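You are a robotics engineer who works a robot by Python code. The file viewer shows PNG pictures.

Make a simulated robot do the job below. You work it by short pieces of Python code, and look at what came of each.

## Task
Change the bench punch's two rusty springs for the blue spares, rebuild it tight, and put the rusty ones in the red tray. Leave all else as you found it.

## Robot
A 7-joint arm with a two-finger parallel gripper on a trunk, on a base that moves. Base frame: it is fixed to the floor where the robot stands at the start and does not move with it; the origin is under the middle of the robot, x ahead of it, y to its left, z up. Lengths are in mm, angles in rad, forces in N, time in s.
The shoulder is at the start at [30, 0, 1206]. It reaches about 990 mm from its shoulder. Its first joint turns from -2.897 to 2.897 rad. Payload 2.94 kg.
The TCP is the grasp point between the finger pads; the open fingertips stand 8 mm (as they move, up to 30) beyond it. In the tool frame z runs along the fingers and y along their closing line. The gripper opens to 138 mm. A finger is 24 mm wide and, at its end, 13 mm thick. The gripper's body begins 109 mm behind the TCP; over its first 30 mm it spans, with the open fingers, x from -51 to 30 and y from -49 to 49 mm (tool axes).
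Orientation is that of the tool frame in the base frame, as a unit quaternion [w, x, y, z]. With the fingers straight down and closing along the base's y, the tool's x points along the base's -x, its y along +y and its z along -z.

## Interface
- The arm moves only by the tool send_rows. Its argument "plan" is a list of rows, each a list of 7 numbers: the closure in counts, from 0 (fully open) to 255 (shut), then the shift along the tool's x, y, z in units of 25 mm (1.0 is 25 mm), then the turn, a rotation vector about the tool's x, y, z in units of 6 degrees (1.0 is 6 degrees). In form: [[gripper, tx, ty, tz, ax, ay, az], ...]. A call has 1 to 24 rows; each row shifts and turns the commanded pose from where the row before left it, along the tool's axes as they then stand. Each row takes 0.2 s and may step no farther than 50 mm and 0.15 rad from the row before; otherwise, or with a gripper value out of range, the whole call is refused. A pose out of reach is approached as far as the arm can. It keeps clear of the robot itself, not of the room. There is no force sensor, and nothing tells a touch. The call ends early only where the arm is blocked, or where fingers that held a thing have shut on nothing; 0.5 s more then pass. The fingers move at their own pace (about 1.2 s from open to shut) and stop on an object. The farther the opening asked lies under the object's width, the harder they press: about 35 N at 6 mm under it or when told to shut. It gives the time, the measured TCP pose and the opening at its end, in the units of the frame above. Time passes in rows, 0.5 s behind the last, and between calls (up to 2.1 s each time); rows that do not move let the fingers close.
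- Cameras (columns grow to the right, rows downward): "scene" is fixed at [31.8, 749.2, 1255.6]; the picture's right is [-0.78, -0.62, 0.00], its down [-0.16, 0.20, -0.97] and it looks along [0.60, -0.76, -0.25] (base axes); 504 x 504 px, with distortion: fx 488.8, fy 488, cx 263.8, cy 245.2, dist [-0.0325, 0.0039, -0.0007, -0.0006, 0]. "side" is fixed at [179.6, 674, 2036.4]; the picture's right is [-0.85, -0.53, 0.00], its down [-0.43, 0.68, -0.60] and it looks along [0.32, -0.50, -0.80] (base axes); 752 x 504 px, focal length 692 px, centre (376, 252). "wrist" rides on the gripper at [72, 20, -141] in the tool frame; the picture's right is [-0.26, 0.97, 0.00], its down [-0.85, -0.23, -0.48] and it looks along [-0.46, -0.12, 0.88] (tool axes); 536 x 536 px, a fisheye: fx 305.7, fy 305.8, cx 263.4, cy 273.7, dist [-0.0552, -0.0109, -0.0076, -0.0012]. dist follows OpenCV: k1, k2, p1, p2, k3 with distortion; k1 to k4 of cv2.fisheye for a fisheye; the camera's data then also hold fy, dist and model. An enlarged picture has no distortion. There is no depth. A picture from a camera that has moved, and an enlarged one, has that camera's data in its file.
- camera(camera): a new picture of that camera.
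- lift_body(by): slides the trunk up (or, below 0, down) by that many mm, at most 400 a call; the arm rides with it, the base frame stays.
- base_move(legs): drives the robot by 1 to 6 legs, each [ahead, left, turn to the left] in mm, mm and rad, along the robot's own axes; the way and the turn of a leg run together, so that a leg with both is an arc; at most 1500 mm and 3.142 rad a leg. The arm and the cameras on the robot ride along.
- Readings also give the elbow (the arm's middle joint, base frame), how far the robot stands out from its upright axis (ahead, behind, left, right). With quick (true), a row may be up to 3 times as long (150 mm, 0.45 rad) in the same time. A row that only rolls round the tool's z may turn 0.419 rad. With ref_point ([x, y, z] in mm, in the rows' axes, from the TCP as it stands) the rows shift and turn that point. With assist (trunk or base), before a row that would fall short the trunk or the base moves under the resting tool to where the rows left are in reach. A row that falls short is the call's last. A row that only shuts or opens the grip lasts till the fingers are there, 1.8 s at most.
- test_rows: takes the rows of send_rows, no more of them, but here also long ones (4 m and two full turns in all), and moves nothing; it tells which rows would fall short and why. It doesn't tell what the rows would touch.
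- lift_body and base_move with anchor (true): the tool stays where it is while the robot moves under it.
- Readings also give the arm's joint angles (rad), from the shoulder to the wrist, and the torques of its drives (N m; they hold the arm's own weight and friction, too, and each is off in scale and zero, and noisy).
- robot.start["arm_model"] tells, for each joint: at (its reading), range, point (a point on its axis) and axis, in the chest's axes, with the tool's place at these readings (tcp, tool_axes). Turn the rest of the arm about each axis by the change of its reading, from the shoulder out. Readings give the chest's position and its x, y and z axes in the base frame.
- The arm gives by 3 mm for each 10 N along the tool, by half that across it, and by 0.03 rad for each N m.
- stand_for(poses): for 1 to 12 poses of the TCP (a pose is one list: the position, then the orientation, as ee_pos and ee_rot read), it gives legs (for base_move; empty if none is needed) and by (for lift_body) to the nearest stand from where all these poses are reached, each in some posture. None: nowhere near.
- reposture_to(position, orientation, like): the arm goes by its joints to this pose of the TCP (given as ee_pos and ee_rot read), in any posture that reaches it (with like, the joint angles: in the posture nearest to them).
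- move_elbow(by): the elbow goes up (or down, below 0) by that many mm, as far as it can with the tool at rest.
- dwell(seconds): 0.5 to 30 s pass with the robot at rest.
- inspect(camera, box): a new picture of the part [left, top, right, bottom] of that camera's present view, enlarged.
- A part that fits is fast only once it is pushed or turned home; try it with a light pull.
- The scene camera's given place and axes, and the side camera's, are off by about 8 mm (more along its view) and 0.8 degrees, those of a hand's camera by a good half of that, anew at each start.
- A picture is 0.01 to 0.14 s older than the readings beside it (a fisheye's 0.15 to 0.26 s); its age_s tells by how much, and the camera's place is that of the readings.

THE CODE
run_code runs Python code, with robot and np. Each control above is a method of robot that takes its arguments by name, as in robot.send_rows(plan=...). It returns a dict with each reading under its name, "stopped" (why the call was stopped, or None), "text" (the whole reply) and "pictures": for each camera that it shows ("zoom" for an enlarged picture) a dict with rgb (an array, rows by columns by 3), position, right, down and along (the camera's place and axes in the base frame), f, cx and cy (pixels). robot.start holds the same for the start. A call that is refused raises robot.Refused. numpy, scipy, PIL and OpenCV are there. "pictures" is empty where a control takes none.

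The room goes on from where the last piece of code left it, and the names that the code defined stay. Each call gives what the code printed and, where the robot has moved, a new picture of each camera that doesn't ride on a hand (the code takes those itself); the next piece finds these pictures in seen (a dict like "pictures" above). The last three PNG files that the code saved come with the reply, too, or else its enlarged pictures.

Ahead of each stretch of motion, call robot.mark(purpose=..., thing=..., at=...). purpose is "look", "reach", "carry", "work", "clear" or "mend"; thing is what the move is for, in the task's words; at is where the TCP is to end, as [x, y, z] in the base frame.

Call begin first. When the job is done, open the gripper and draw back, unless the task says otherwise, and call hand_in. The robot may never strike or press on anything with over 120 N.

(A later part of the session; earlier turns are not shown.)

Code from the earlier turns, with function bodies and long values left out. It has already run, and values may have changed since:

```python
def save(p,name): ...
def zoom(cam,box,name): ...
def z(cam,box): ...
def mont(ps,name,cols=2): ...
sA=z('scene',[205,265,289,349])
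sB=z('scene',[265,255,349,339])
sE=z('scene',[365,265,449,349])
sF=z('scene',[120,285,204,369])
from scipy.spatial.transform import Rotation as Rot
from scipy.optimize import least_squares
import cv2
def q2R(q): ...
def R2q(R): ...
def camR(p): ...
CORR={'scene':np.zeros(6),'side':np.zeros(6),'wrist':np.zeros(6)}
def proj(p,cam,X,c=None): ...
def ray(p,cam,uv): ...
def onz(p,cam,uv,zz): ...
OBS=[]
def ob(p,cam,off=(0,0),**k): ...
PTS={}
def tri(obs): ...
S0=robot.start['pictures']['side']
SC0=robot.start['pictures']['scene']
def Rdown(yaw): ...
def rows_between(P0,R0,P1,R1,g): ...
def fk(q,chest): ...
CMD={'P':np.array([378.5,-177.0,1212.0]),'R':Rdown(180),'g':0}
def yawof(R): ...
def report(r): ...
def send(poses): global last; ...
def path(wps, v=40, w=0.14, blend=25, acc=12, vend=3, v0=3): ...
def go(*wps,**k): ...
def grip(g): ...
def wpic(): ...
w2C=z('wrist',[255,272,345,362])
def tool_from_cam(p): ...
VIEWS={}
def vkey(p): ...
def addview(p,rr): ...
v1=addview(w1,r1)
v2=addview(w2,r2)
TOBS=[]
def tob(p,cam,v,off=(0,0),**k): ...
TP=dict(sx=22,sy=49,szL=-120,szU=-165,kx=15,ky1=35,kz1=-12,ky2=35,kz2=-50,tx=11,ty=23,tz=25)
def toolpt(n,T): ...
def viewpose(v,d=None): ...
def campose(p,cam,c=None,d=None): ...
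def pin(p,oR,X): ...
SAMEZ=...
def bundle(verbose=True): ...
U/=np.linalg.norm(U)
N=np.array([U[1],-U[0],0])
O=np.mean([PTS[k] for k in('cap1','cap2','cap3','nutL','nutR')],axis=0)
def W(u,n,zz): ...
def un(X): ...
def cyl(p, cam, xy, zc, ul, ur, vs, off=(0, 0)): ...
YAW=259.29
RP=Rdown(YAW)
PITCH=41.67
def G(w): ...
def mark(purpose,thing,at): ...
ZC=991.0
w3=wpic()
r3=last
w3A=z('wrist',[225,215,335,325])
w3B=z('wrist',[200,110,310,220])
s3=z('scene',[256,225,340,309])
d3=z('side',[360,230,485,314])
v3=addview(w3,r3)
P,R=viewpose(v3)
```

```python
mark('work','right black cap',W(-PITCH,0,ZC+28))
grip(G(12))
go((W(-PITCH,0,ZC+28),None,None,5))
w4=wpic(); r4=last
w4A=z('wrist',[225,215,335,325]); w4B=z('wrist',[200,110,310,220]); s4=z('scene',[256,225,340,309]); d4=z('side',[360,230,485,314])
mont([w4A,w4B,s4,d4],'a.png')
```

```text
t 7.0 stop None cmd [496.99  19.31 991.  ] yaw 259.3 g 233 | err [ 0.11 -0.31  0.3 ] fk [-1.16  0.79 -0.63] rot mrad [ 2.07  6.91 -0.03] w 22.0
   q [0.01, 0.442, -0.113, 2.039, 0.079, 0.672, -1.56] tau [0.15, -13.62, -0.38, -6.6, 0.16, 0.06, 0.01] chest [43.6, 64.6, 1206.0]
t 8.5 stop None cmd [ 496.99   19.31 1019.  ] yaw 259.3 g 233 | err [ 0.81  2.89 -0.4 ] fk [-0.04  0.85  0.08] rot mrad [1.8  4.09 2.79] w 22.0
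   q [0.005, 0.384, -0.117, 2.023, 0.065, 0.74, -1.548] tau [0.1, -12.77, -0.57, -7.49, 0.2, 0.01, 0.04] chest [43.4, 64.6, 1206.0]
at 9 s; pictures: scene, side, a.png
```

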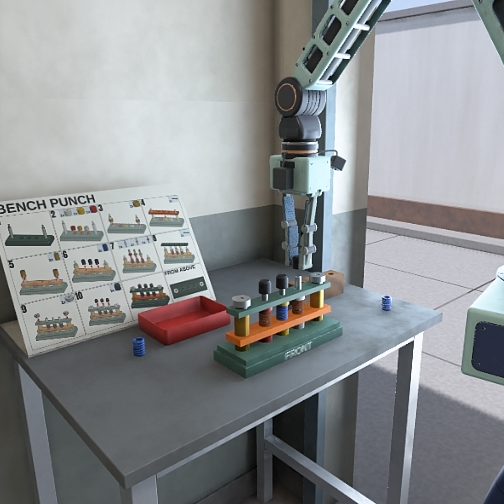

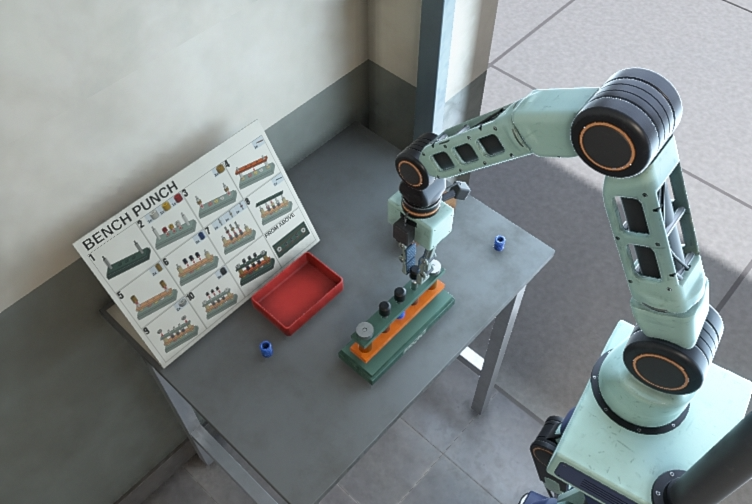

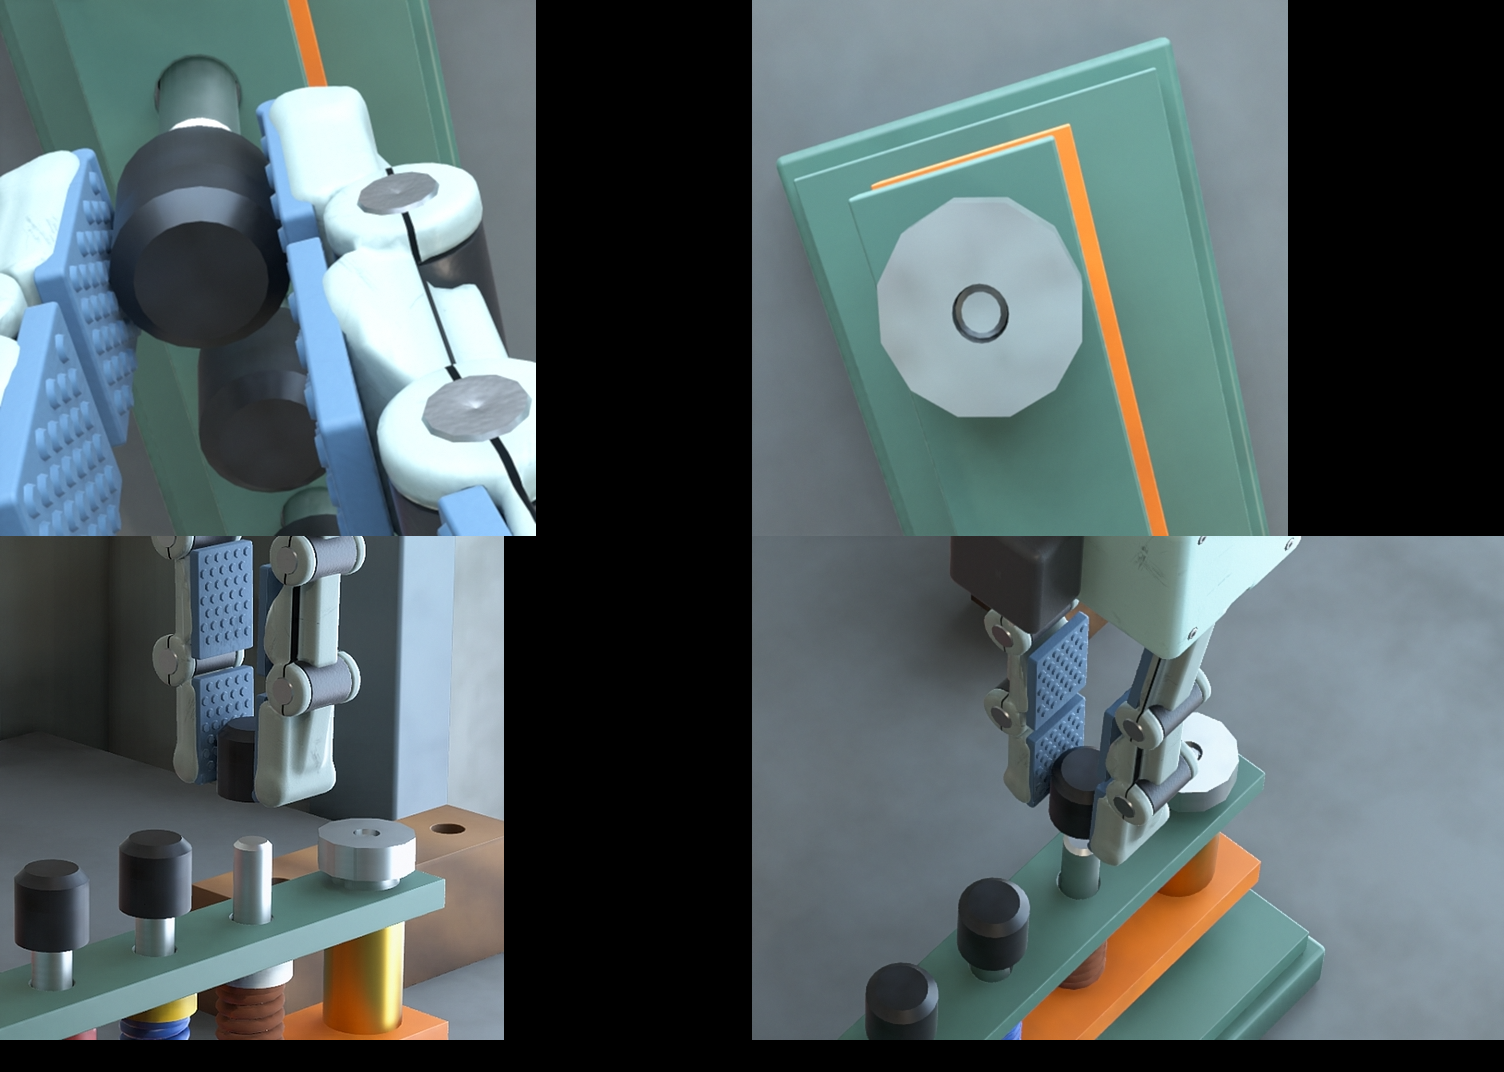

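```python
rr=robot.dwell(seconds=0.5); report(rr)
w5=wpic(); r5=rr
w5A=z('wrist',[225,215,335,325]); w5B=z('wrist',[200,110,310,220])
def shift(a,b):
    A=cv2.cvtColor(a['rgb'],cv2.COLOR_RGB2GRAY).astype(np.float32); B=cv2.cvtColor(b['rgb'],cv2.COLOR_RGB2GRAY).astype(np.float32)
    return cv2.phaseCorrelate(A,B,cv2.createHanningWindow(A.shape[::-1],cv2.CV_32F))
print(shift(w4B,w5B)); print(w4['position'],w5['position'],w4B['age_s'],w5B['age_s'])
for p in (w3A,w4A,w5A): print(p['f'],p['cx'],p['cy'])
print(un(tool_from_cam(w5)[0]))
mont([w5A,w5B,w3A,w4A],'a.png')
```

```text
t 9.0 stop None cmd [ 496.99   19.31 1019.  ] yaw 259.3 g 233 | err [ 1.01  2.89 -0.8 ] fk [-0.75  0.94 -0.77] rot mrad [ 2.07  6.91 -0.03] w 22.0
   q [0.005, 0.386, -0.117, 2.023, 0.065, 0.742, -1.548] tau [-0.28, -13.28, -0.61, -7.11, 0.14, -0.03, -0.02] chest [43.6, 64.6, 1206.0]
((-2.8028811181967512, -5.046135992680377), 0.8128703415377477)
[ 464.7  -47.3 1160.4] [ 464.9  -47.4 1160. ] 0.229 0.203
1438.7 185.1 286.1
1438.7 185.1 286.1
1438.7 185.1 286.1
[ -41.3     0.19 1018.85]
at 9 s; pictures: scene, side, a.png
```

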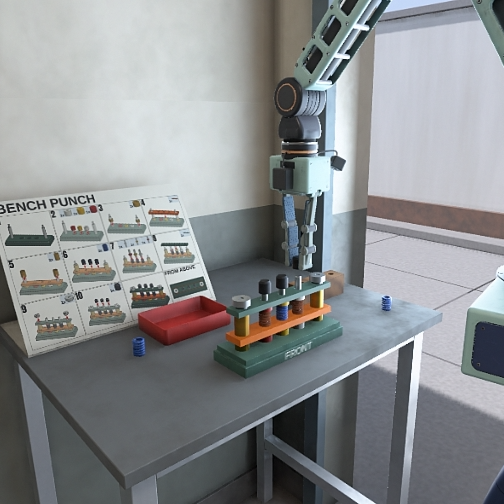

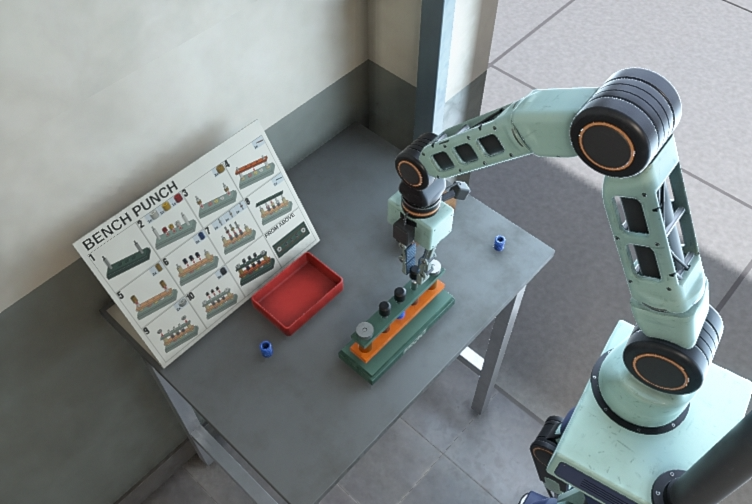

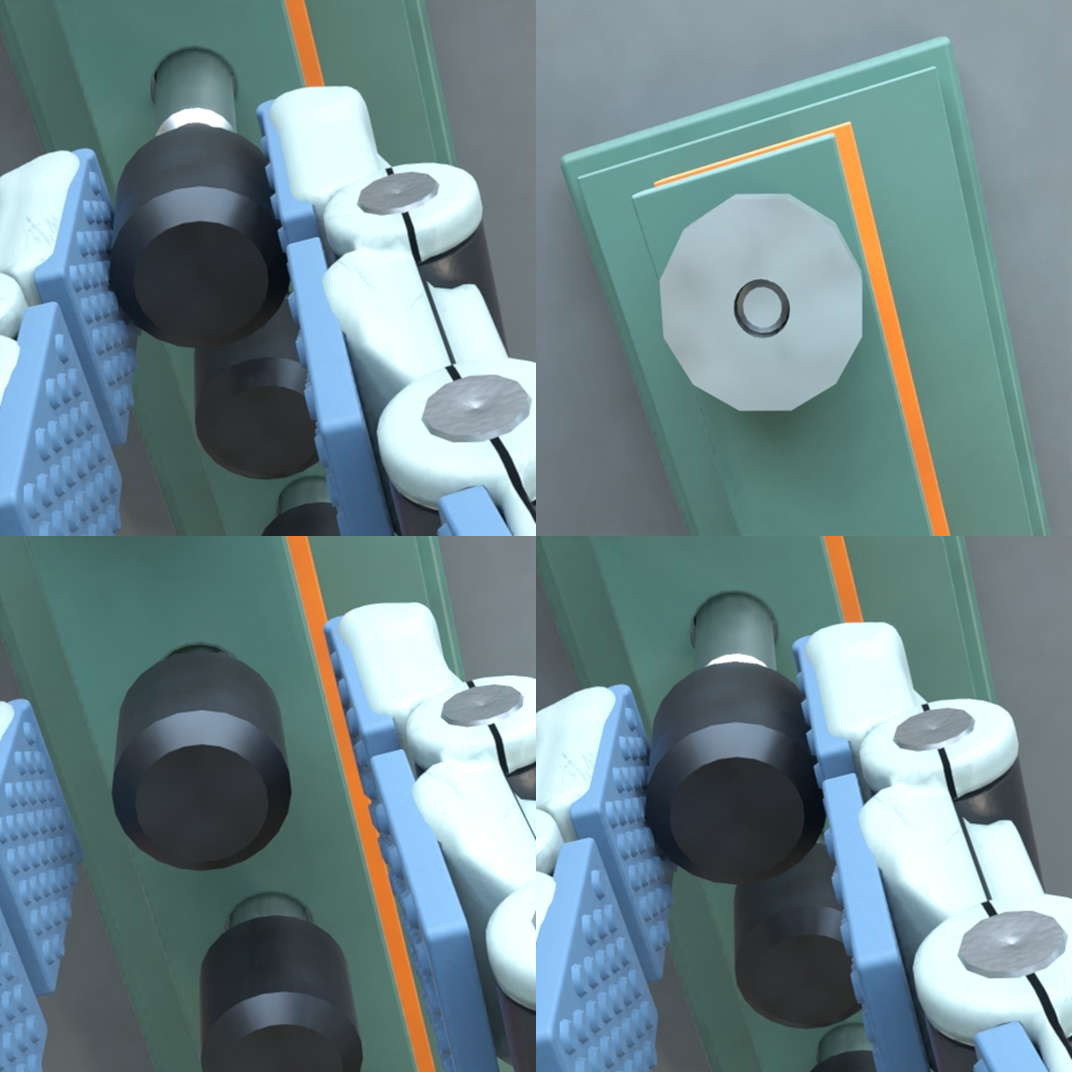

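```python
import inspect as _i
v5=addview(w5,r5)
VIEWS[v5]['P']=0.5*tool_from_cam(w5)[0]+0.5*CMD['P']
ob(w5B,'wrist',(536,0),nutR=(762,308.5),tFR=(834,135),tBR=(633,197),oFR=(851,123),oBR=(655,184),bFR=(936,67),bBR=(578,179))
# separate poses for the fixed cameras' pictures
for v in (v1,v2,v3):
    VIEWS[v+('f',)]={k:np.copy(a) for k,a in VIEWS[v].items()}
TOBS[:]=[(p,c,(v+('f',) if c!='wrist' and v in(v1,v2,v3) else v),n,uv) for p,c,v,n,uv in TOBS]
for V in VIEWS.values(): V['sig']=np.array([.5,.5,.5,1,1,1])
for v in (v2,v3): VIEWS[v]['P']=VIEWS[v]['P']+[0,0,2.5]; VIEWS[v]['sig']=np.array([.6,.6,2,1.5,1.5,1.5])
VIEWS[v1]['sig']=np.array([1.5,1.5,.5,1,1,1])
tob(d4,'side',v5,(752,536),scLm=(1192,633))
def bundle(verbose=True):
    names=sorted({o[2] for o in OBS if len({vkey(q[0]) for q in OBS if q[2]==o[2]})>=2})
    obs=[o for o in OBS if o[2] in names]
    X0=[PTS[n] if n in PTS else tri([(o[0],o[1],o[3]) for o in obs if o[2]==n]) for n in names]
    cams=['scene','side','wrist']; vs=list(VIEWS); tk=list(TP)
    sig={'scene':np.array([5,5,8,9,9,9.]),'side':np.array([5,5,8,9,9,9.]),'wrist':np.array([3,3,4,5,5,5.])}
    i1=18+6*len(vs); i2=i1+len(tk)
    rep={(o[1],vkey(o[0])):o[0] for o in obs+TOBS}
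    ko=[(o[1],vkey(o[0])) for o in obs]; kt=[(o[1],vkey(o[0])) for o in TOBS]
    def unpack(x):
        return {c:x[6*i:6*i+6] for i,c in enumerate(cams)},dict(zip(vs,x[18:i1].reshape(-1,6))),dict(zip(tk,x[i1:i2])),dict(zip(names,x[i2:].reshape(-1,3)))
    def res(x):
        C,D,T,P=unpack(x)
        cp={k:campose(p,k[0],C[k[0]],D.get(k[1])) for k,p in rep.items()}; vp={v:viewpose(v,D[v]) for v in vs}
        r=[(pin(o[0],cp[k],P[o[2]])-o[3])/1.0 for o,k in zip(obs,ko)]
        r+=[(pin(o[0],cp[k],vp[o[2]][0]+vp[o[2]][1]@toolpt(o[3],T))-o[4])/((1.0 if o[1]!='wrist' else 3)*(2 if o[3][:2]=='tp' else 1)) for o,k in zip(TOBS,kt)]
        r+=[C[c]/sig[c] for c in cams]+[D[v]/VIEWS[v].get('sig',np.array([.5,.5,.5,1,1,1])) for v in vs]
        r.append([(T['tz']-28.7)/0.05])   # fixes the height gauge
        for g in SAMEZ:
            zs=np.array([P[n][2] for n in g if n in P])
            if len(zs)>1: r.append((zs-zs.mean())/0.2)
        return np.concatenate(r)
    x0=np.r_[np.concatenate([CORR[c] for c in cams]),np.concatenate([VIEWS[v]['d'] for v in vs]),[TP[k] for k in tk],np.ravel(X0)]
    s=least_squares(res,x0,loss='soft_l1',f_scale=2)
    sd=np.sqrt(np.diag(np.linalg.inv(s.jac.T@s.jac))); C,D,T,P=unpack(s.x); Cs,Ds,Ts,Ps=unpack(sd)
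    CORR.update(C); TP.update(T); PTS.update(P)
    for v in vs: VIEWS[v]['d']=D[v]; print('view',D[v])
    for c in cams: print(c,C[c],'sd',Cs[c])
    print({k:round(float(v),2) for k,v in T.items()},'cost',s.cost)
    rr=np.linalg.norm(s.fun[:2*(len(obs)+len(TOBS))].reshape(-1,2),axis=1)
    if verbose:
        for n in names: print(n,un(P[n]),'sd',Ps[n],[round(float(e),1) for o,e in zip(obs,rr) if o[2]==n])
bundle()
```

```text
view [ 0.05 -0.62 -0.36 -0.5   0.1  -1.25]
view [-0.92 -0.47  0.04  0.21 -0.06  0.39]
view [-0.24  0.23 -1.96  0.29  0.5   0.92]
view [ 0.15  0.22  0.55  0.7  -0.78  0.94]
view [-0.18  0.03  0.16 -0.03  0.39 -0.28]
view [-0.14  0.62 -0.15 -0.29 -0.18 -0.02]
view [ 0.42 -0.05  0.19 -0.04 -0.22  0.16]
view [ 0.1  -0.18  0.16  0.08  0.07  0.01]
scene [ 9.78  1.1   0.78  3.36 18.2   7.96] sd [1.54 1.28 1.6  1.3  1.71 0.75]
side [ 1.2  -3.38 -5.55 -2.09  5.37  3.01] sd [1.54 1.45 1.92 1.1  1.23 1.24]
wrist [-1.24 -4.49 -2.78  1.51 -4.98  3.24] sd [0.23 0.3  0.61 1.07 1.33 1.47]
{'sx': 20.95, 'sy': 47.85, 'szL': -122.41, 'szU': -164.2, 'kx': 13.15, 'ky1': 37.11, 'kz1': -7.74, 'ky2': 38.1, 'kz2': -47.85, 'tx': 11.86, 'ty': 23.27, 'tz': 28.7} cost 68.49453167049117
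bBL [118.87  39.24 871.39] sd [0.58 0.56 0.7 ] [0.4, 0.3]
bBR [-119.41   39.26  871.43] sd [0.4  0.38 0.71] [0.1, 0.6, 0.6]
bFL [118.84 -40.01 871.51] sd [0.5  0.5  0.69] [0.5, 1.1, 1.1]
bFR [-119.27  -40.    871.39] sd [0.34 0.35 0.68] [0.6, 0.5, 0.5, 0.6, 0.2, 0.1]
cap1 [ 41.7   -0.12 982.85] sd [0.36 0.38 0.57] [0.3, 0.8, 0.2, 1.2, 5.1, 1.6]
cap2 [  0.    -0.22 982.79] sd [0.33 0.34 0.56] [0.4, 0.4, 0.5, 2.7, 0.2]
cap3 [-41.79  -0.19 982.75] sd [0.3  0.32 0.57] [0.4, 0.5, 0.5, 0.1]
h1 [-189.51  128.88  891.94] sd [0.56 0.54 0.75] [0.4, 0.7, 0.9, 0.1]
h2 [-239.23  128.91  891.92] sd [0.59 0.58 0.75] [0.7, 0.5, 0.5, 0.1]
h3 [-289.09  128.72  891.99] sd [0.6  0.64 0.74] [0.3, 0.4, 0.4, 0.4, 0.4]
kBL [-164.55  150.18  891.92] sd [0.58 0.54 0.75] [0.8, 0.5, 1.0, 1.3]
kBR [-313.59  150.16  891.97] sd [0.66 0.7  0.75] [0.7, 0.4, 0.5, 1.1]
kFL [-164.64  107.1   891.95] sd [0.52 0.5  0.75] [0.4, 0.6, 0.3, 2.9]
kFLb [-164.35  106.92  843.28] sd [0.59 0.53 0.89] [1.1, 1.2, 0.3, 0.5]
kFR [-313.34  106.97  892.02] sd [0.6  0.66 0.74] [0.8, 1.6, 0.4, 0.7, 0.5]
kFRb [-313.29  106.83  843.15] sd [0.65 0.71 0.88] [1.3, 0.7, 1.4, 0.8]
nutL [ 94.82  -0.36 963.56] sd [0.43 0.44 0.59] [0.7, 0.6, 0.8, 1.1, 0.4]
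nutR [-94.73  -0.3  963.67] sd [0.29 0.31 0.59] [1.6, 0.3, 0.7, 0.5, 0.3, 0.8]
oBL [114.92  18.49 899.53] sd [0.55 0.55 0.67] [0.9, 0.8]
oBR [-114.49   19.43  899.46] sd [0.35 0.35 0.68] [0.6, 0.4, 0.6, 0.4]
oFL [114.03 -19.95 899.52] sd [0.47 0.47 0.65] [1.3, 1.0, 0.8, 0.6]
oFLb [113.76 -19.83 887.1 ] sd [0.57 0.61 0.8 ] [0.2, 0.2]
oFR [-114.48  -20.18  899.4 ] sd [0.32 0.34 0.65] [1.1, 0.6, 2.3, 0.1, 0.6, 0.3]
spL [210.68 151.98 870.88] sd [0.74 0.68 0.74] [0.3, 1.4, 0.8]
spR [-300.31  -24.56  871.04] sd [0.49 0.58 0.74] [1.5, 0.5, 0.6, 0.4]
tBL [113.89  16.33 947.39] sd [0.53 0.52 0.62] [0.1, 0.1]
tBR [-114.32   16.3   947.46] sd [0.32 0.33 0.63] [1.5, 0.4, 0.1, 0.5]
tFL [114.   -17.01 947.35] sd [0.45 0.47 0.6 ] [0.4, 1.3, 2.9, 0.0]
tFLb [113.78 -16.97 937.57] sd [0.55 0.58 0.73] [0.2, 0.3]
tFR [-114.25  -17.08  947.34] sd [0.3  0.32 0.6 ] [0.6, 0.8, 0.1, 0.4, 0.9, 0.7]
at 9 s; pictures: none, as the robot has not moved
```

```python
O=O-0.27*N; PITCH=41.75; NU=94.8; TZ=843.2
print('shaft top',cyl(s4,'scene',W(-PITCH,0,0),965,235,271,[852,923],(0,536)),'cap bottom',cyl(s4,'scene',W(-PITCH,0,0),995,217,288,[802],(0,536)))
def settle():
    global last
    last=robot.dwell(seconds=0.5); return last
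def box_at(cam,X,size):
    p={'scene':SC0,'side':S0}[cam] if cam!='wrist' else wpic()
    u,v=proj(p,cam,np.array(X,float)); h,w=p['rgb'].shape[:2]; sx=size*w/h
    l=float(np.clip(u-sx/2,0,w-sx)); t=float(np.clip(v-size/2,0,h-size))
    return [int(l),int(t),int(l)+int(sx),int(t)+int(size)]
def zat(cam,X,size=84): return z(cam,box_at(cam,X,size))
NP=97; ZCP=873.2
mark('carry','right black cap',W(-PITCH,NP,ZCP))
go((W(-PITCH,NP,1022),),(W(-PITCH,NP,ZCP+10),),(W(-PITCH,NP,ZCP),None,None,5),blend=35,vend=2)
settle(); report(last)
a=zat('wrist',W(-PITCH,NP,860),110); b=zat('side',W(-PITCH,NP,860)); c=zat('scene',W(-PITCH,NP,860))
mont([a,b,c],'a.png')
```

```text
shaft top (np.float64(11.1), [np.float64(970.8), np.float64(947.7)]) cap bottom (np.float64(21.8), [np.float64(988.5)])
t 11.7 stop None cmd [592.02   1.25 873.2 ] yaw 259.3 g 233 | err [ 1.98  2.05 -1.2 ] fk [ 0.51 -0.2  -0.96] rot mrad [-0.53 -5.63  2.79] w 22.0
   q [0.058, 0.866, -0.086, 1.679, 0.115, 0.597, -1.593] tau [-0.86, -19.24, -0.63, -5.88, 0.12, -0.1, 0.01] chest [43.7, 64.6, 1206.3]
t 12.2 stop None cmd [592.02   1.25 873.2 ] yaw 259.3 g 233 | err [ 1.68  2.05 -1.  ] fk [-0.   -0.14 -0.37] rot mrad [-0.53 -5.63  4.33] w 22.0
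   q [0.058, 0.864, -0.086, 1.681, 0.115, 0.597, -1.593] tau [-0.21, -18.47, -0.26, -6.43, 0.16, 0.0, -0.1] chest [43.6, 64.6, 1206.3]
at 12 s; pictures: scene, side, a.png
```

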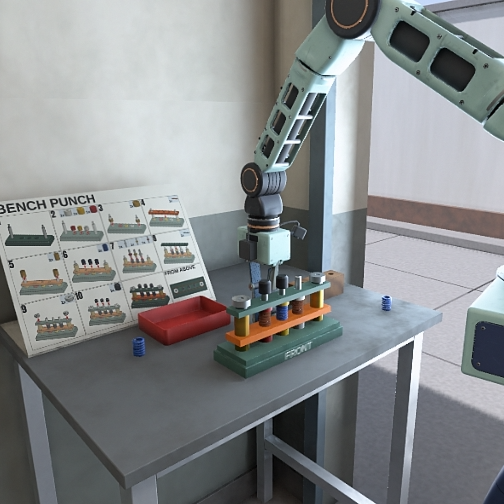

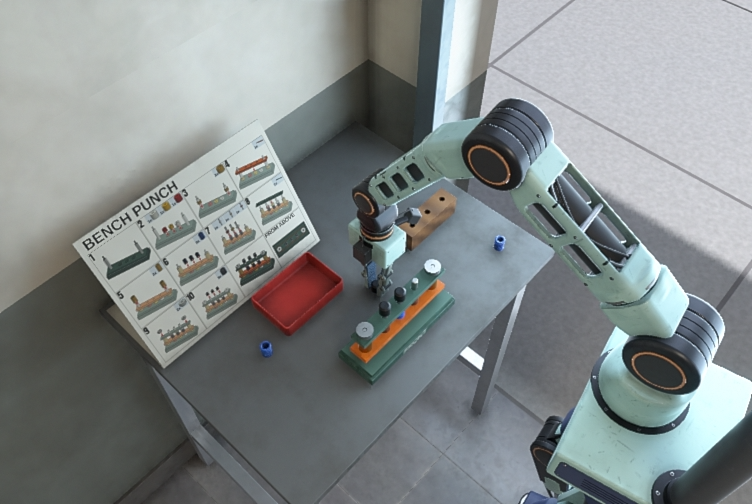

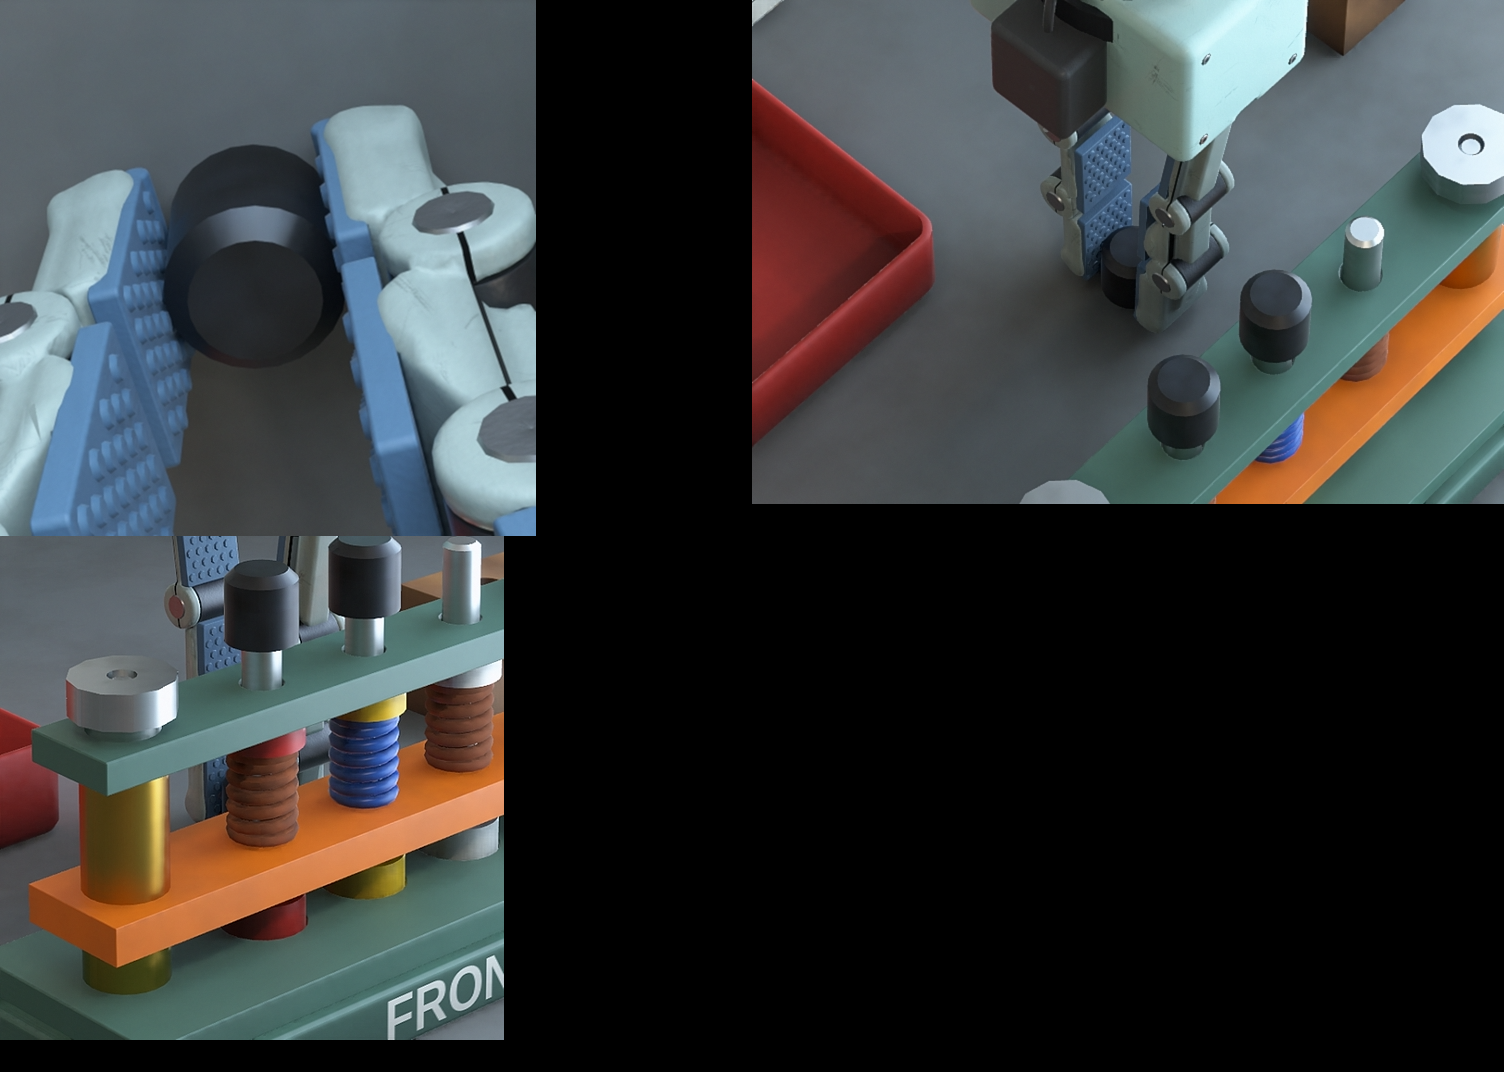

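```python
def here(pr=True):
    p=wpic(); P,R=tool_from_cam(p)
    if pr: print('   cam-derived TCP (u,n,z)',un(P),'minus cmd',un(P)-un(CMD['P']),'rot mrad',Rot.from_matrix(R@CMD['R'].T).as_rotvec()*1e3)
    return P,R
here()
BOX=[214,211,324,321]
mark('clear','right black cap',W(-PITCH,NP,1022))
grip(G(36))
mark('reach','middle black cap',W(0,0,ZC))
go((W(-PITCH,NP,1026),),(W(0,0,1026),),(W(0,0,ZC),None,None,15),blend=18)
settle(); here()
a=z('wrist',BOX); b=zat('side',W(-20,60,900)); c=zat('wrist',W(-PITCH,NP,860),110)
mont([a,b,c],'a.png')
```

```text
cam-derived TCP (u,n,z) [-41.33  98.67 873.61] minus cmd [0.42 1.67 0.41] rot mrad [-1.98 -4.44  3.36]
t 12.9 stop None cmd [592.02   1.25 873.2 ] yaw 259.3 g 189 | err [ 1.68  2.05 -1.1 ] fk [-0.1  -0.14 -0.37] rot mrad [-0.53 -5.63  4.33] w 36.0
   q [0.058, 0.864, -0.086, 1.681, 0.115, 0.597, -1.593] tau [-0.14, -18.63, -0.68, -6.32, 0.14, -0.02, -0.04] chest [43.5, 64.6, 1206.3]
t 15.7 stop None cmd [504.47  60.31 991.  ] yaw 259.3 g 189 | err [-1.37  1.29 -0.6 ] fk [-0.48  1.32 -0.23] rot mrad [-0.26 -2.81  4.33] w 36.0
   q [-0.077, 0.447, -0.099, 2.028, 0.068, 0.667, -1.454] tau [-0.11, -13.49, -0.29, -6.87, 0.24, -0.05, -0.03] chest [43.6, 64.6, 1206.1]
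   cam-derived TCP (u,n,z) [  0.33   0.34 991.45] minus cmd [0.33 0.34 0.45] rot mrad [-1.23 -3.95  3.43]
at 16 s; pictures: scene, side, a.png
```

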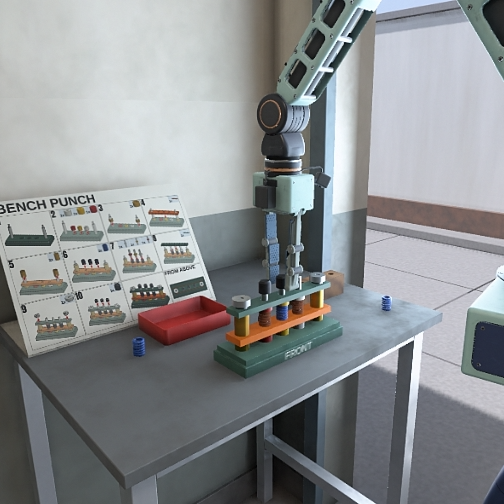

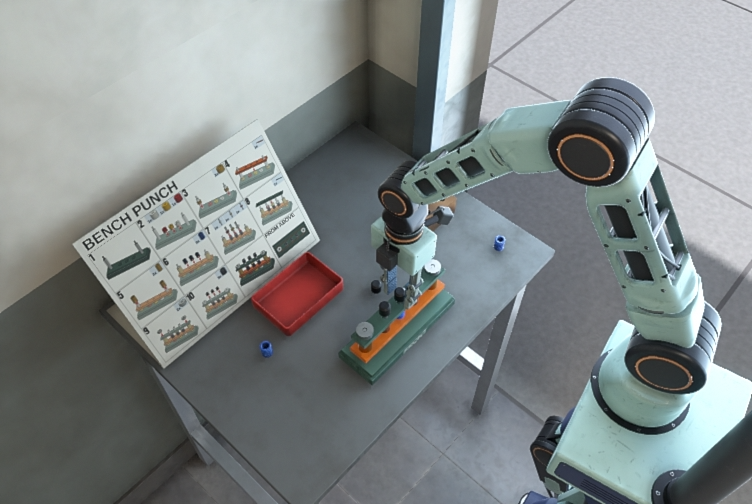

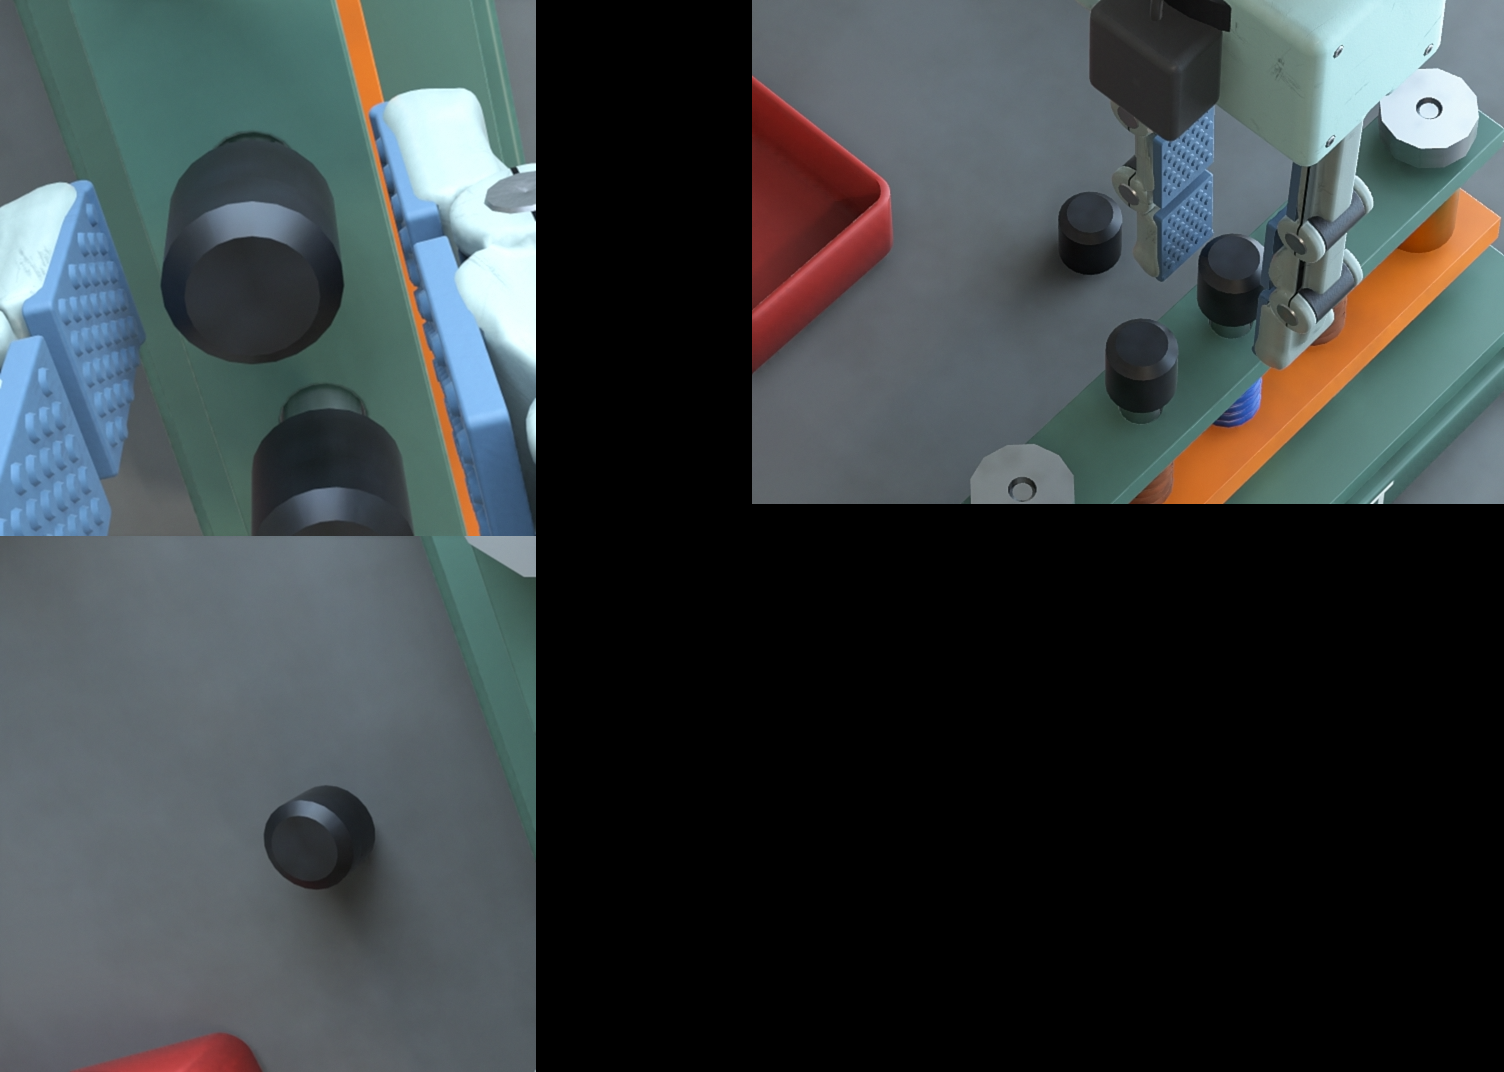

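```python
def cap_off(u,name):
    mark('work',name,W(u,0,ZC+28))
    grip(G(12))
    assert 20<last['gripper_width']<24
    mark('carry',name,W(u,NP,ZCP))
    go((W(u,0,ZC+18),None,None,5),(W(u,0,1030),),(W(u,NP,1030),),(W(u,NP,ZCP+10),),(W(u,NP,ZCP),None,None,5),blend=35,vend=2)
    assert 20<last['gripper_width']<24
    here(); a=z('wrist',BOX)
    mark('clear',name,W(u,NP,1022))
    grip(G(36))
    return a
a=cap_off(0,'middle black cap')
mark('reach','left black cap',W(PITCH,0,ZC))
go((W(0,NP,1026),),(W(PITCH,0,1026),),(W(PITCH,0,ZC),None,None,15),blend=18)
settle(); here()
c=z('wrist',BOX); b=zat('side',W(0,60,900))
mont([a,b,c],'a.png')
```

```text
t 16.9 stop None cmd [504.47  60.31 991.  ] yaw 259.3 g 233 | err [-1.17  1.09 -0.3 ] fk [-0.15  1.35  0.63] rot mrad [-0.53 -5.63  4.33] w 22.0
   q [-0.077, 0.445, -0.099, 2.028, 0.068, 0.667, -1.454] tau [0.05, -13.86, -0.45, -6.6, 0.15, -0.02, 0.0] chest [43.5, 64.6, 1206.1]
t 20.4 stop None cmd [599.78  42.28 873.2 ] yaw 259.3 g 233 | err [ 1.42  0.12 -0.2 ] fk [ 0.95  1.22 -0.34] rot mrad [0.   0.   2.79] w 22.0
   q [-0.016, 0.874, -0.077, 1.656, 0.103, 0.614, -1.503] tau [-0.16, -18.19, -0.73, -6.28, 0.15, -0.09, -0.03] chest [43.6, 64.6, 1206.1]
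   cam-derived TCP (u,n,z) [ -0.13  98.19 871.57] minus cmd [-0.13  1.19 -1.63] rot mrad [-0.31  0.25  1.2 ]
t 20.9 stop None cmd [599.78  42.28 873.2 ] yaw 259.3 g 189 | err [ 1.32  0.22 -0.4 ] fk [ 0.29  1.21 -1.39] rot mrad [0.   0.   2.79] w 36.2
   q [-0.016, 0.876, -0.077, 1.656, 0.103, 0.614, -1.503] tau [-0.58, -18.59, -0.67, -6.45, 0.17, 0.01, 0.0] chest [43.6, 64.6, 1206.1]
t 23.7 stop None cmd [512.23 101.33 991.  ] yaw 259.3 g 189 | err [ 0.37  2.37 -0.7 ] fk [ 0.58  2.59 -0.8 ] rot mrad [0.   0.   2.79] w 36.2
   q [-0.166, 0.468, -0.093, 1.988, 0.065, 0.691, -1.353] tau [0.15, -14.61, -0.36, -6.54, 0.25, -0.01, -0.02] chest [44.3, 65.1, 1204.9]
   cam-derived TCP (u,n,z) [ 43.75   1.51 992.16] minus cmd [2.   1.51 1.16] rot mrad [-1.73  0.74  0.73]
at 24 s; pictures: scene, side, a.png
```

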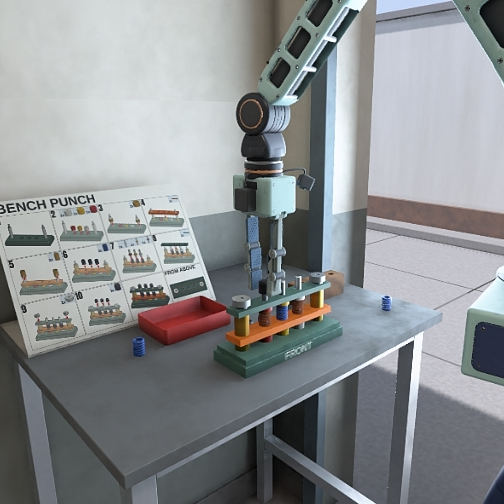

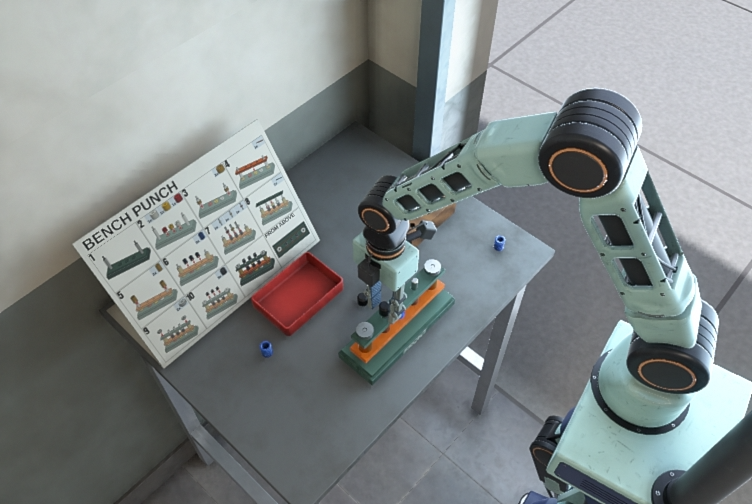

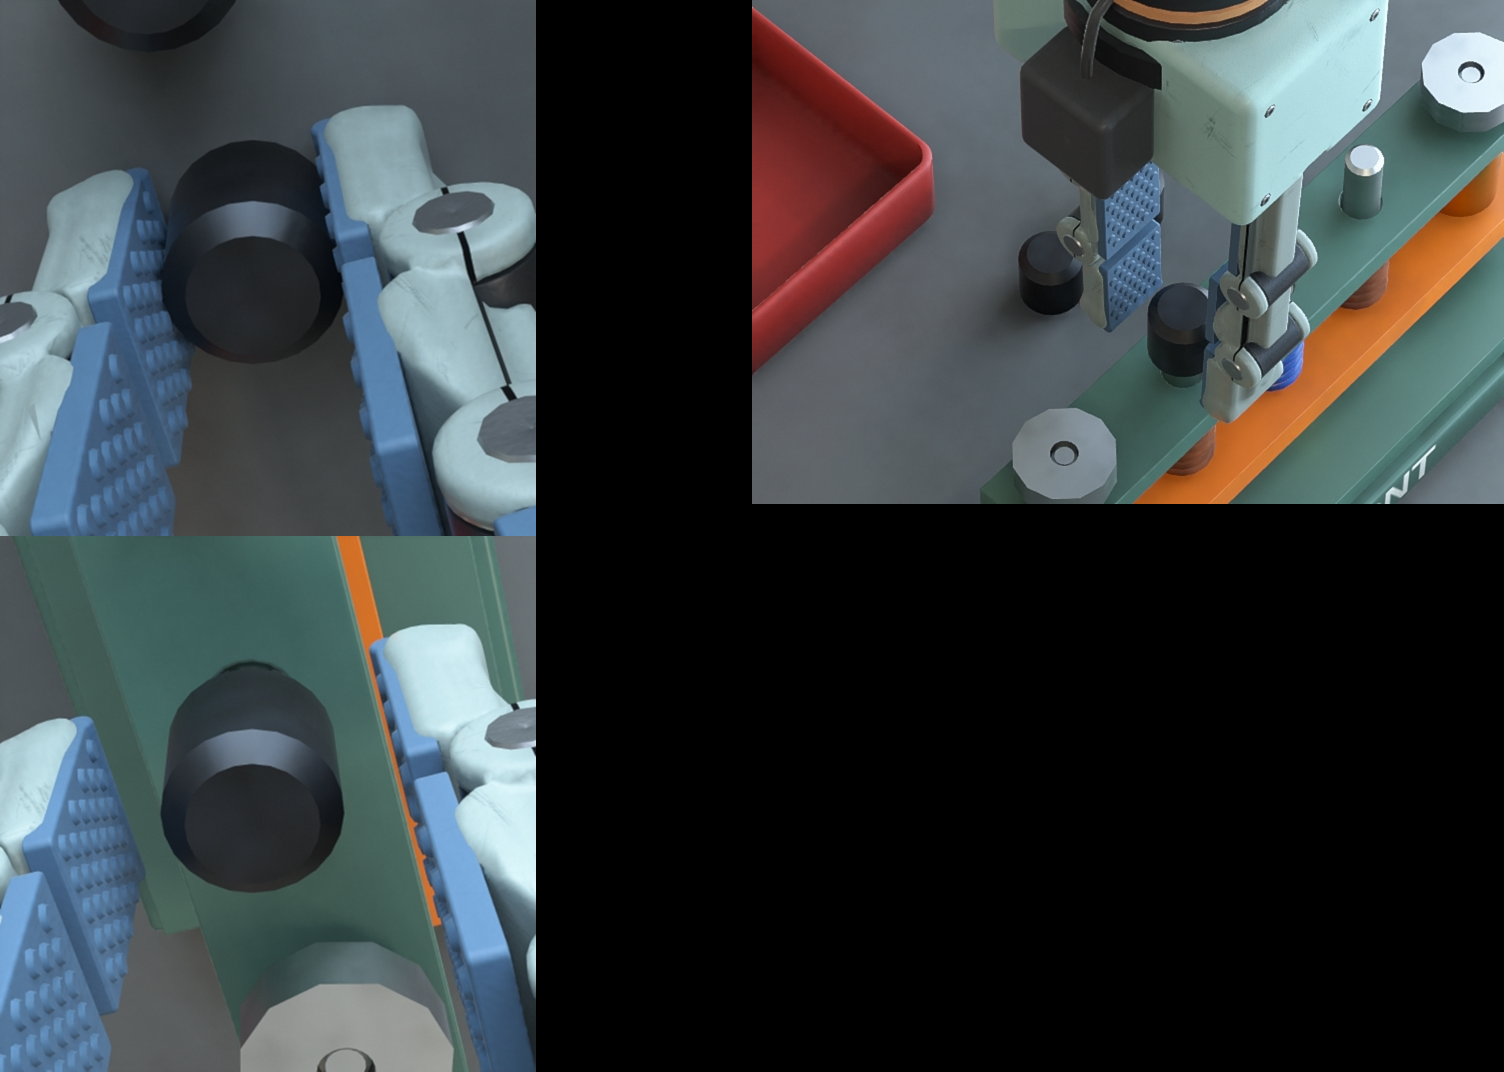

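```python
a=cap_off(PITCH,'left black cap')
def flats(p,cam,vs,off,zz):
    X=np.array([onz(p,cam,np.array(v)-off,zz) for v in vs]); c=X.mean(0); d=X-c
    ang=np.arctan2(d[:,1],d[:,0]); ph=np.degrees(np.angle(np.exp(12j*ang).mean())/12)
    return un(c),np.linalg.norm(d,axis=1).mean()*2,(ph+15)%30
print(flats(w2C,'wrist',[(270,884),(312,883),(353,900),(374,933),(372,967),(349,998),(310,1015),(266,1015),(226,998),(202,967),(204,933),(228,901)],(0,536),963.6))
print(flats(w3B,'wrist',[(943,210),(1002,210),(1054,240),(1085,300),(1086,358),(1056,420),(1002,452),(946,453),(891,421),(859,360),(857,300),(889,240)],(752,0),963.6))
def test(poses):
    plan=[];Pp,Rp=CMD['P'],CMD['R']
    for P,R,g in poses:
        plan.append([float(v) for v in rows_between(Pp,Rp,P,R,g)]); Pp,Rp=np.array(P,float),R
    return robot.test_rows(plan=plan)['text']
for y0,y1 in((30,345),(45,345)):
    ps=[(W(PITCH,NP,1020),RP,170)]+[(W(NU,0,1020),Rdown(y),170) for y in np.linspace(YAW,y0,4)]+[(W(NU,0,979),Rdown(y),170) for y in np.linspace(y0,y1,8)]
    print(y0,y1,test(ps))
save(a,'a.png')
```

```text
t 25.0 stop None cmd [512.23 101.33 991.  ] yaw 259.3 g 233 | err [ 0.27  2.37 -0.3 ] fk [1.44 2.68 0.08] rot mrad [0.   0.   2.79] w 22.0
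   q [-0.166, 0.466, -0.093, 1.988, 0.065, 0.689, -1.353] tau [-0.36, -14.34, -0.43, -6.68, 0.11, 0.01, -0.02] chest [44.2, 65.1, 1204.9]
t 28.4 stop None cmd [607.54  83.3  873.2 ] yaw 259.3 g 233 | err [ 0.66  1.8  -1.1 ] fk [ 0.36  0.51 -0.3 ] rot mrad [0.   0.   2.79] w 22.0
   q [-0.089, 0.885, -0.075, 1.627, 0.098, 0.634, -1.422] tau [0.24, -18.72, -0.47, -6.72, 0.18, 0.07, -0.08] chest [44.3, 65.1, 1205.3]
   cam-derived TCP (u,n,z) [ 40.59  96.85 872.9 ] minus cmd [-1.16 -0.15 -0.3 ] rot mrad [-2.01  1.93  1.26]
t 29.0 stop None cmd [607.54  83.3  873.2 ] yaw 259.3 g 189 | err [ 0.56  1.7  -1.1 ] fk [ 0.26  0.51 -0.3 ] rot mrad [0.   0.   2.79] w 36.0
   q [-0.089, 0.885, -0.075, 1.627, 0.098, 0.634, -1.422] tau [-0.29, -18.54, -0.35, -6.44, 0.21, 0.05, 0.07] chest [44.2, 65.1, 1205.3]
(array([ 94.66,  -0.2 , 963.6 ]), np.float64(32.0282104362287), np.float64(5.365779090090147))
(array([-95.5 ,  -0.31, 963.6 ]), np.float64(32.320785748207236), np.float64(3.308389513107011))
30 345 every row is in reach
45 345 every row is in reach
at 29 s; pictures: scene, side, a.png
```

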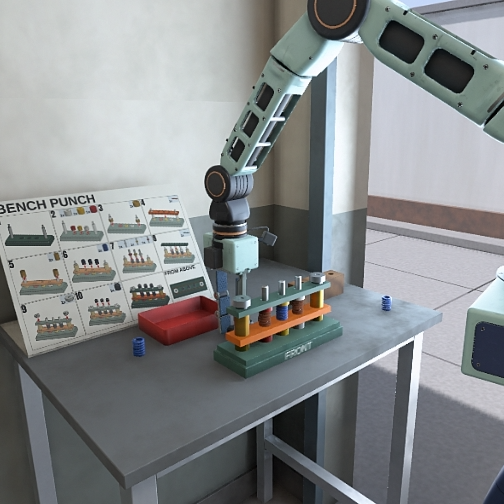

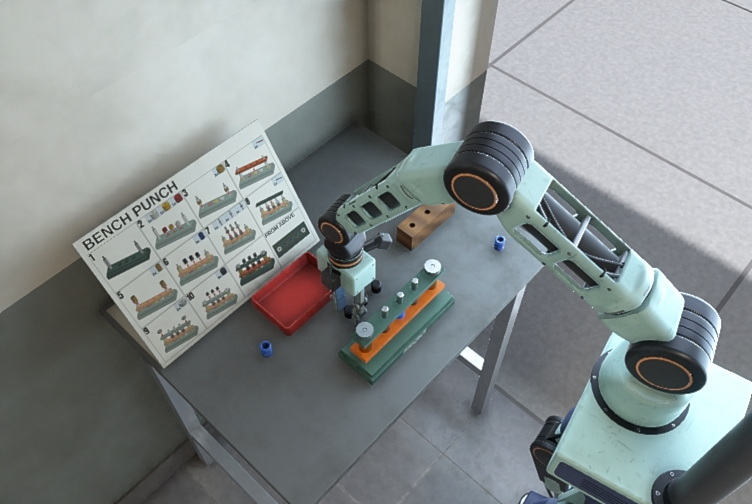

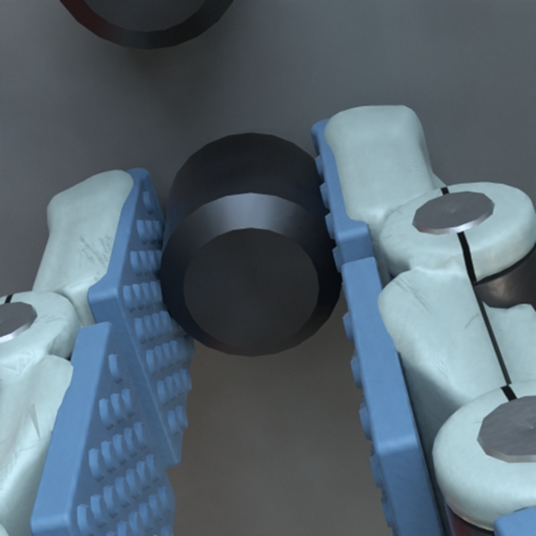

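```python
ZN=979.3
mark('reach','left thumb nut',W(NU,0,ZN))
ps=path([(W(PITCH,NP,900),),(W(PITCH,NP,1022),Rdown(165),G(44)),(W(NU,0,1022),Rdown(82))],w=0.148,blend=30)
print(len(ps)); send(ps)
go((W(NU,0,992),Rdown(35.4)),(W(NU,0,ZN),None,None,10),w=0.148,blend=1)
settle(); here()
w6=wpic(); r6=last
a=z('wrist',BOX); b=zat('side',W(NU,0,960)); c=zat('scene',W(NU,0,960))
mont([a,b,c,w6],'a.png')
```

```text
24
t 34.3 stop None cmd [ 522.09  153.45 1022.  ] yaw 82.0 g 174 | err [-0.89 -0.55  0.3 ] fk [-0.19 -0.98 -0.14] rot mrad [-0.2  -2.82 -0.47] w 44.2
   q [-0.906, 0.625, -0.915, 1.916, 0.625, 0.911, 1.393] tau [-0.38, -13.39, -3.94, -6.61, 0.16, -0.07, -0.04] chest [43.8, 64.1, 1205.7]
t 36.2 stop None cmd [522.09 153.45 979.3 ] yaw 35.4 g 174 | err [0.91 2.55 0.4 ] fk [-0.05  0.51  0.1 ] rot mrad [0.   0.   2.25] w 44.2
   q [-0.96, 0.794, -1.009, 1.934, 0.86, 0.923, 2.03] tau [-0.55, -13.27, -5.08, -5.57, 0.24, -0.12, -0.02] chest [43.8, 64.3, 1205.7]
   cam-derived TCP (u,n,z) [ 96.02   0.27 979.84] minus cmd [1.22 0.27 0.54] rot mrad [-0.31 -0.93  4.95]
at 37 s; pictures: scene, side, a.png
```

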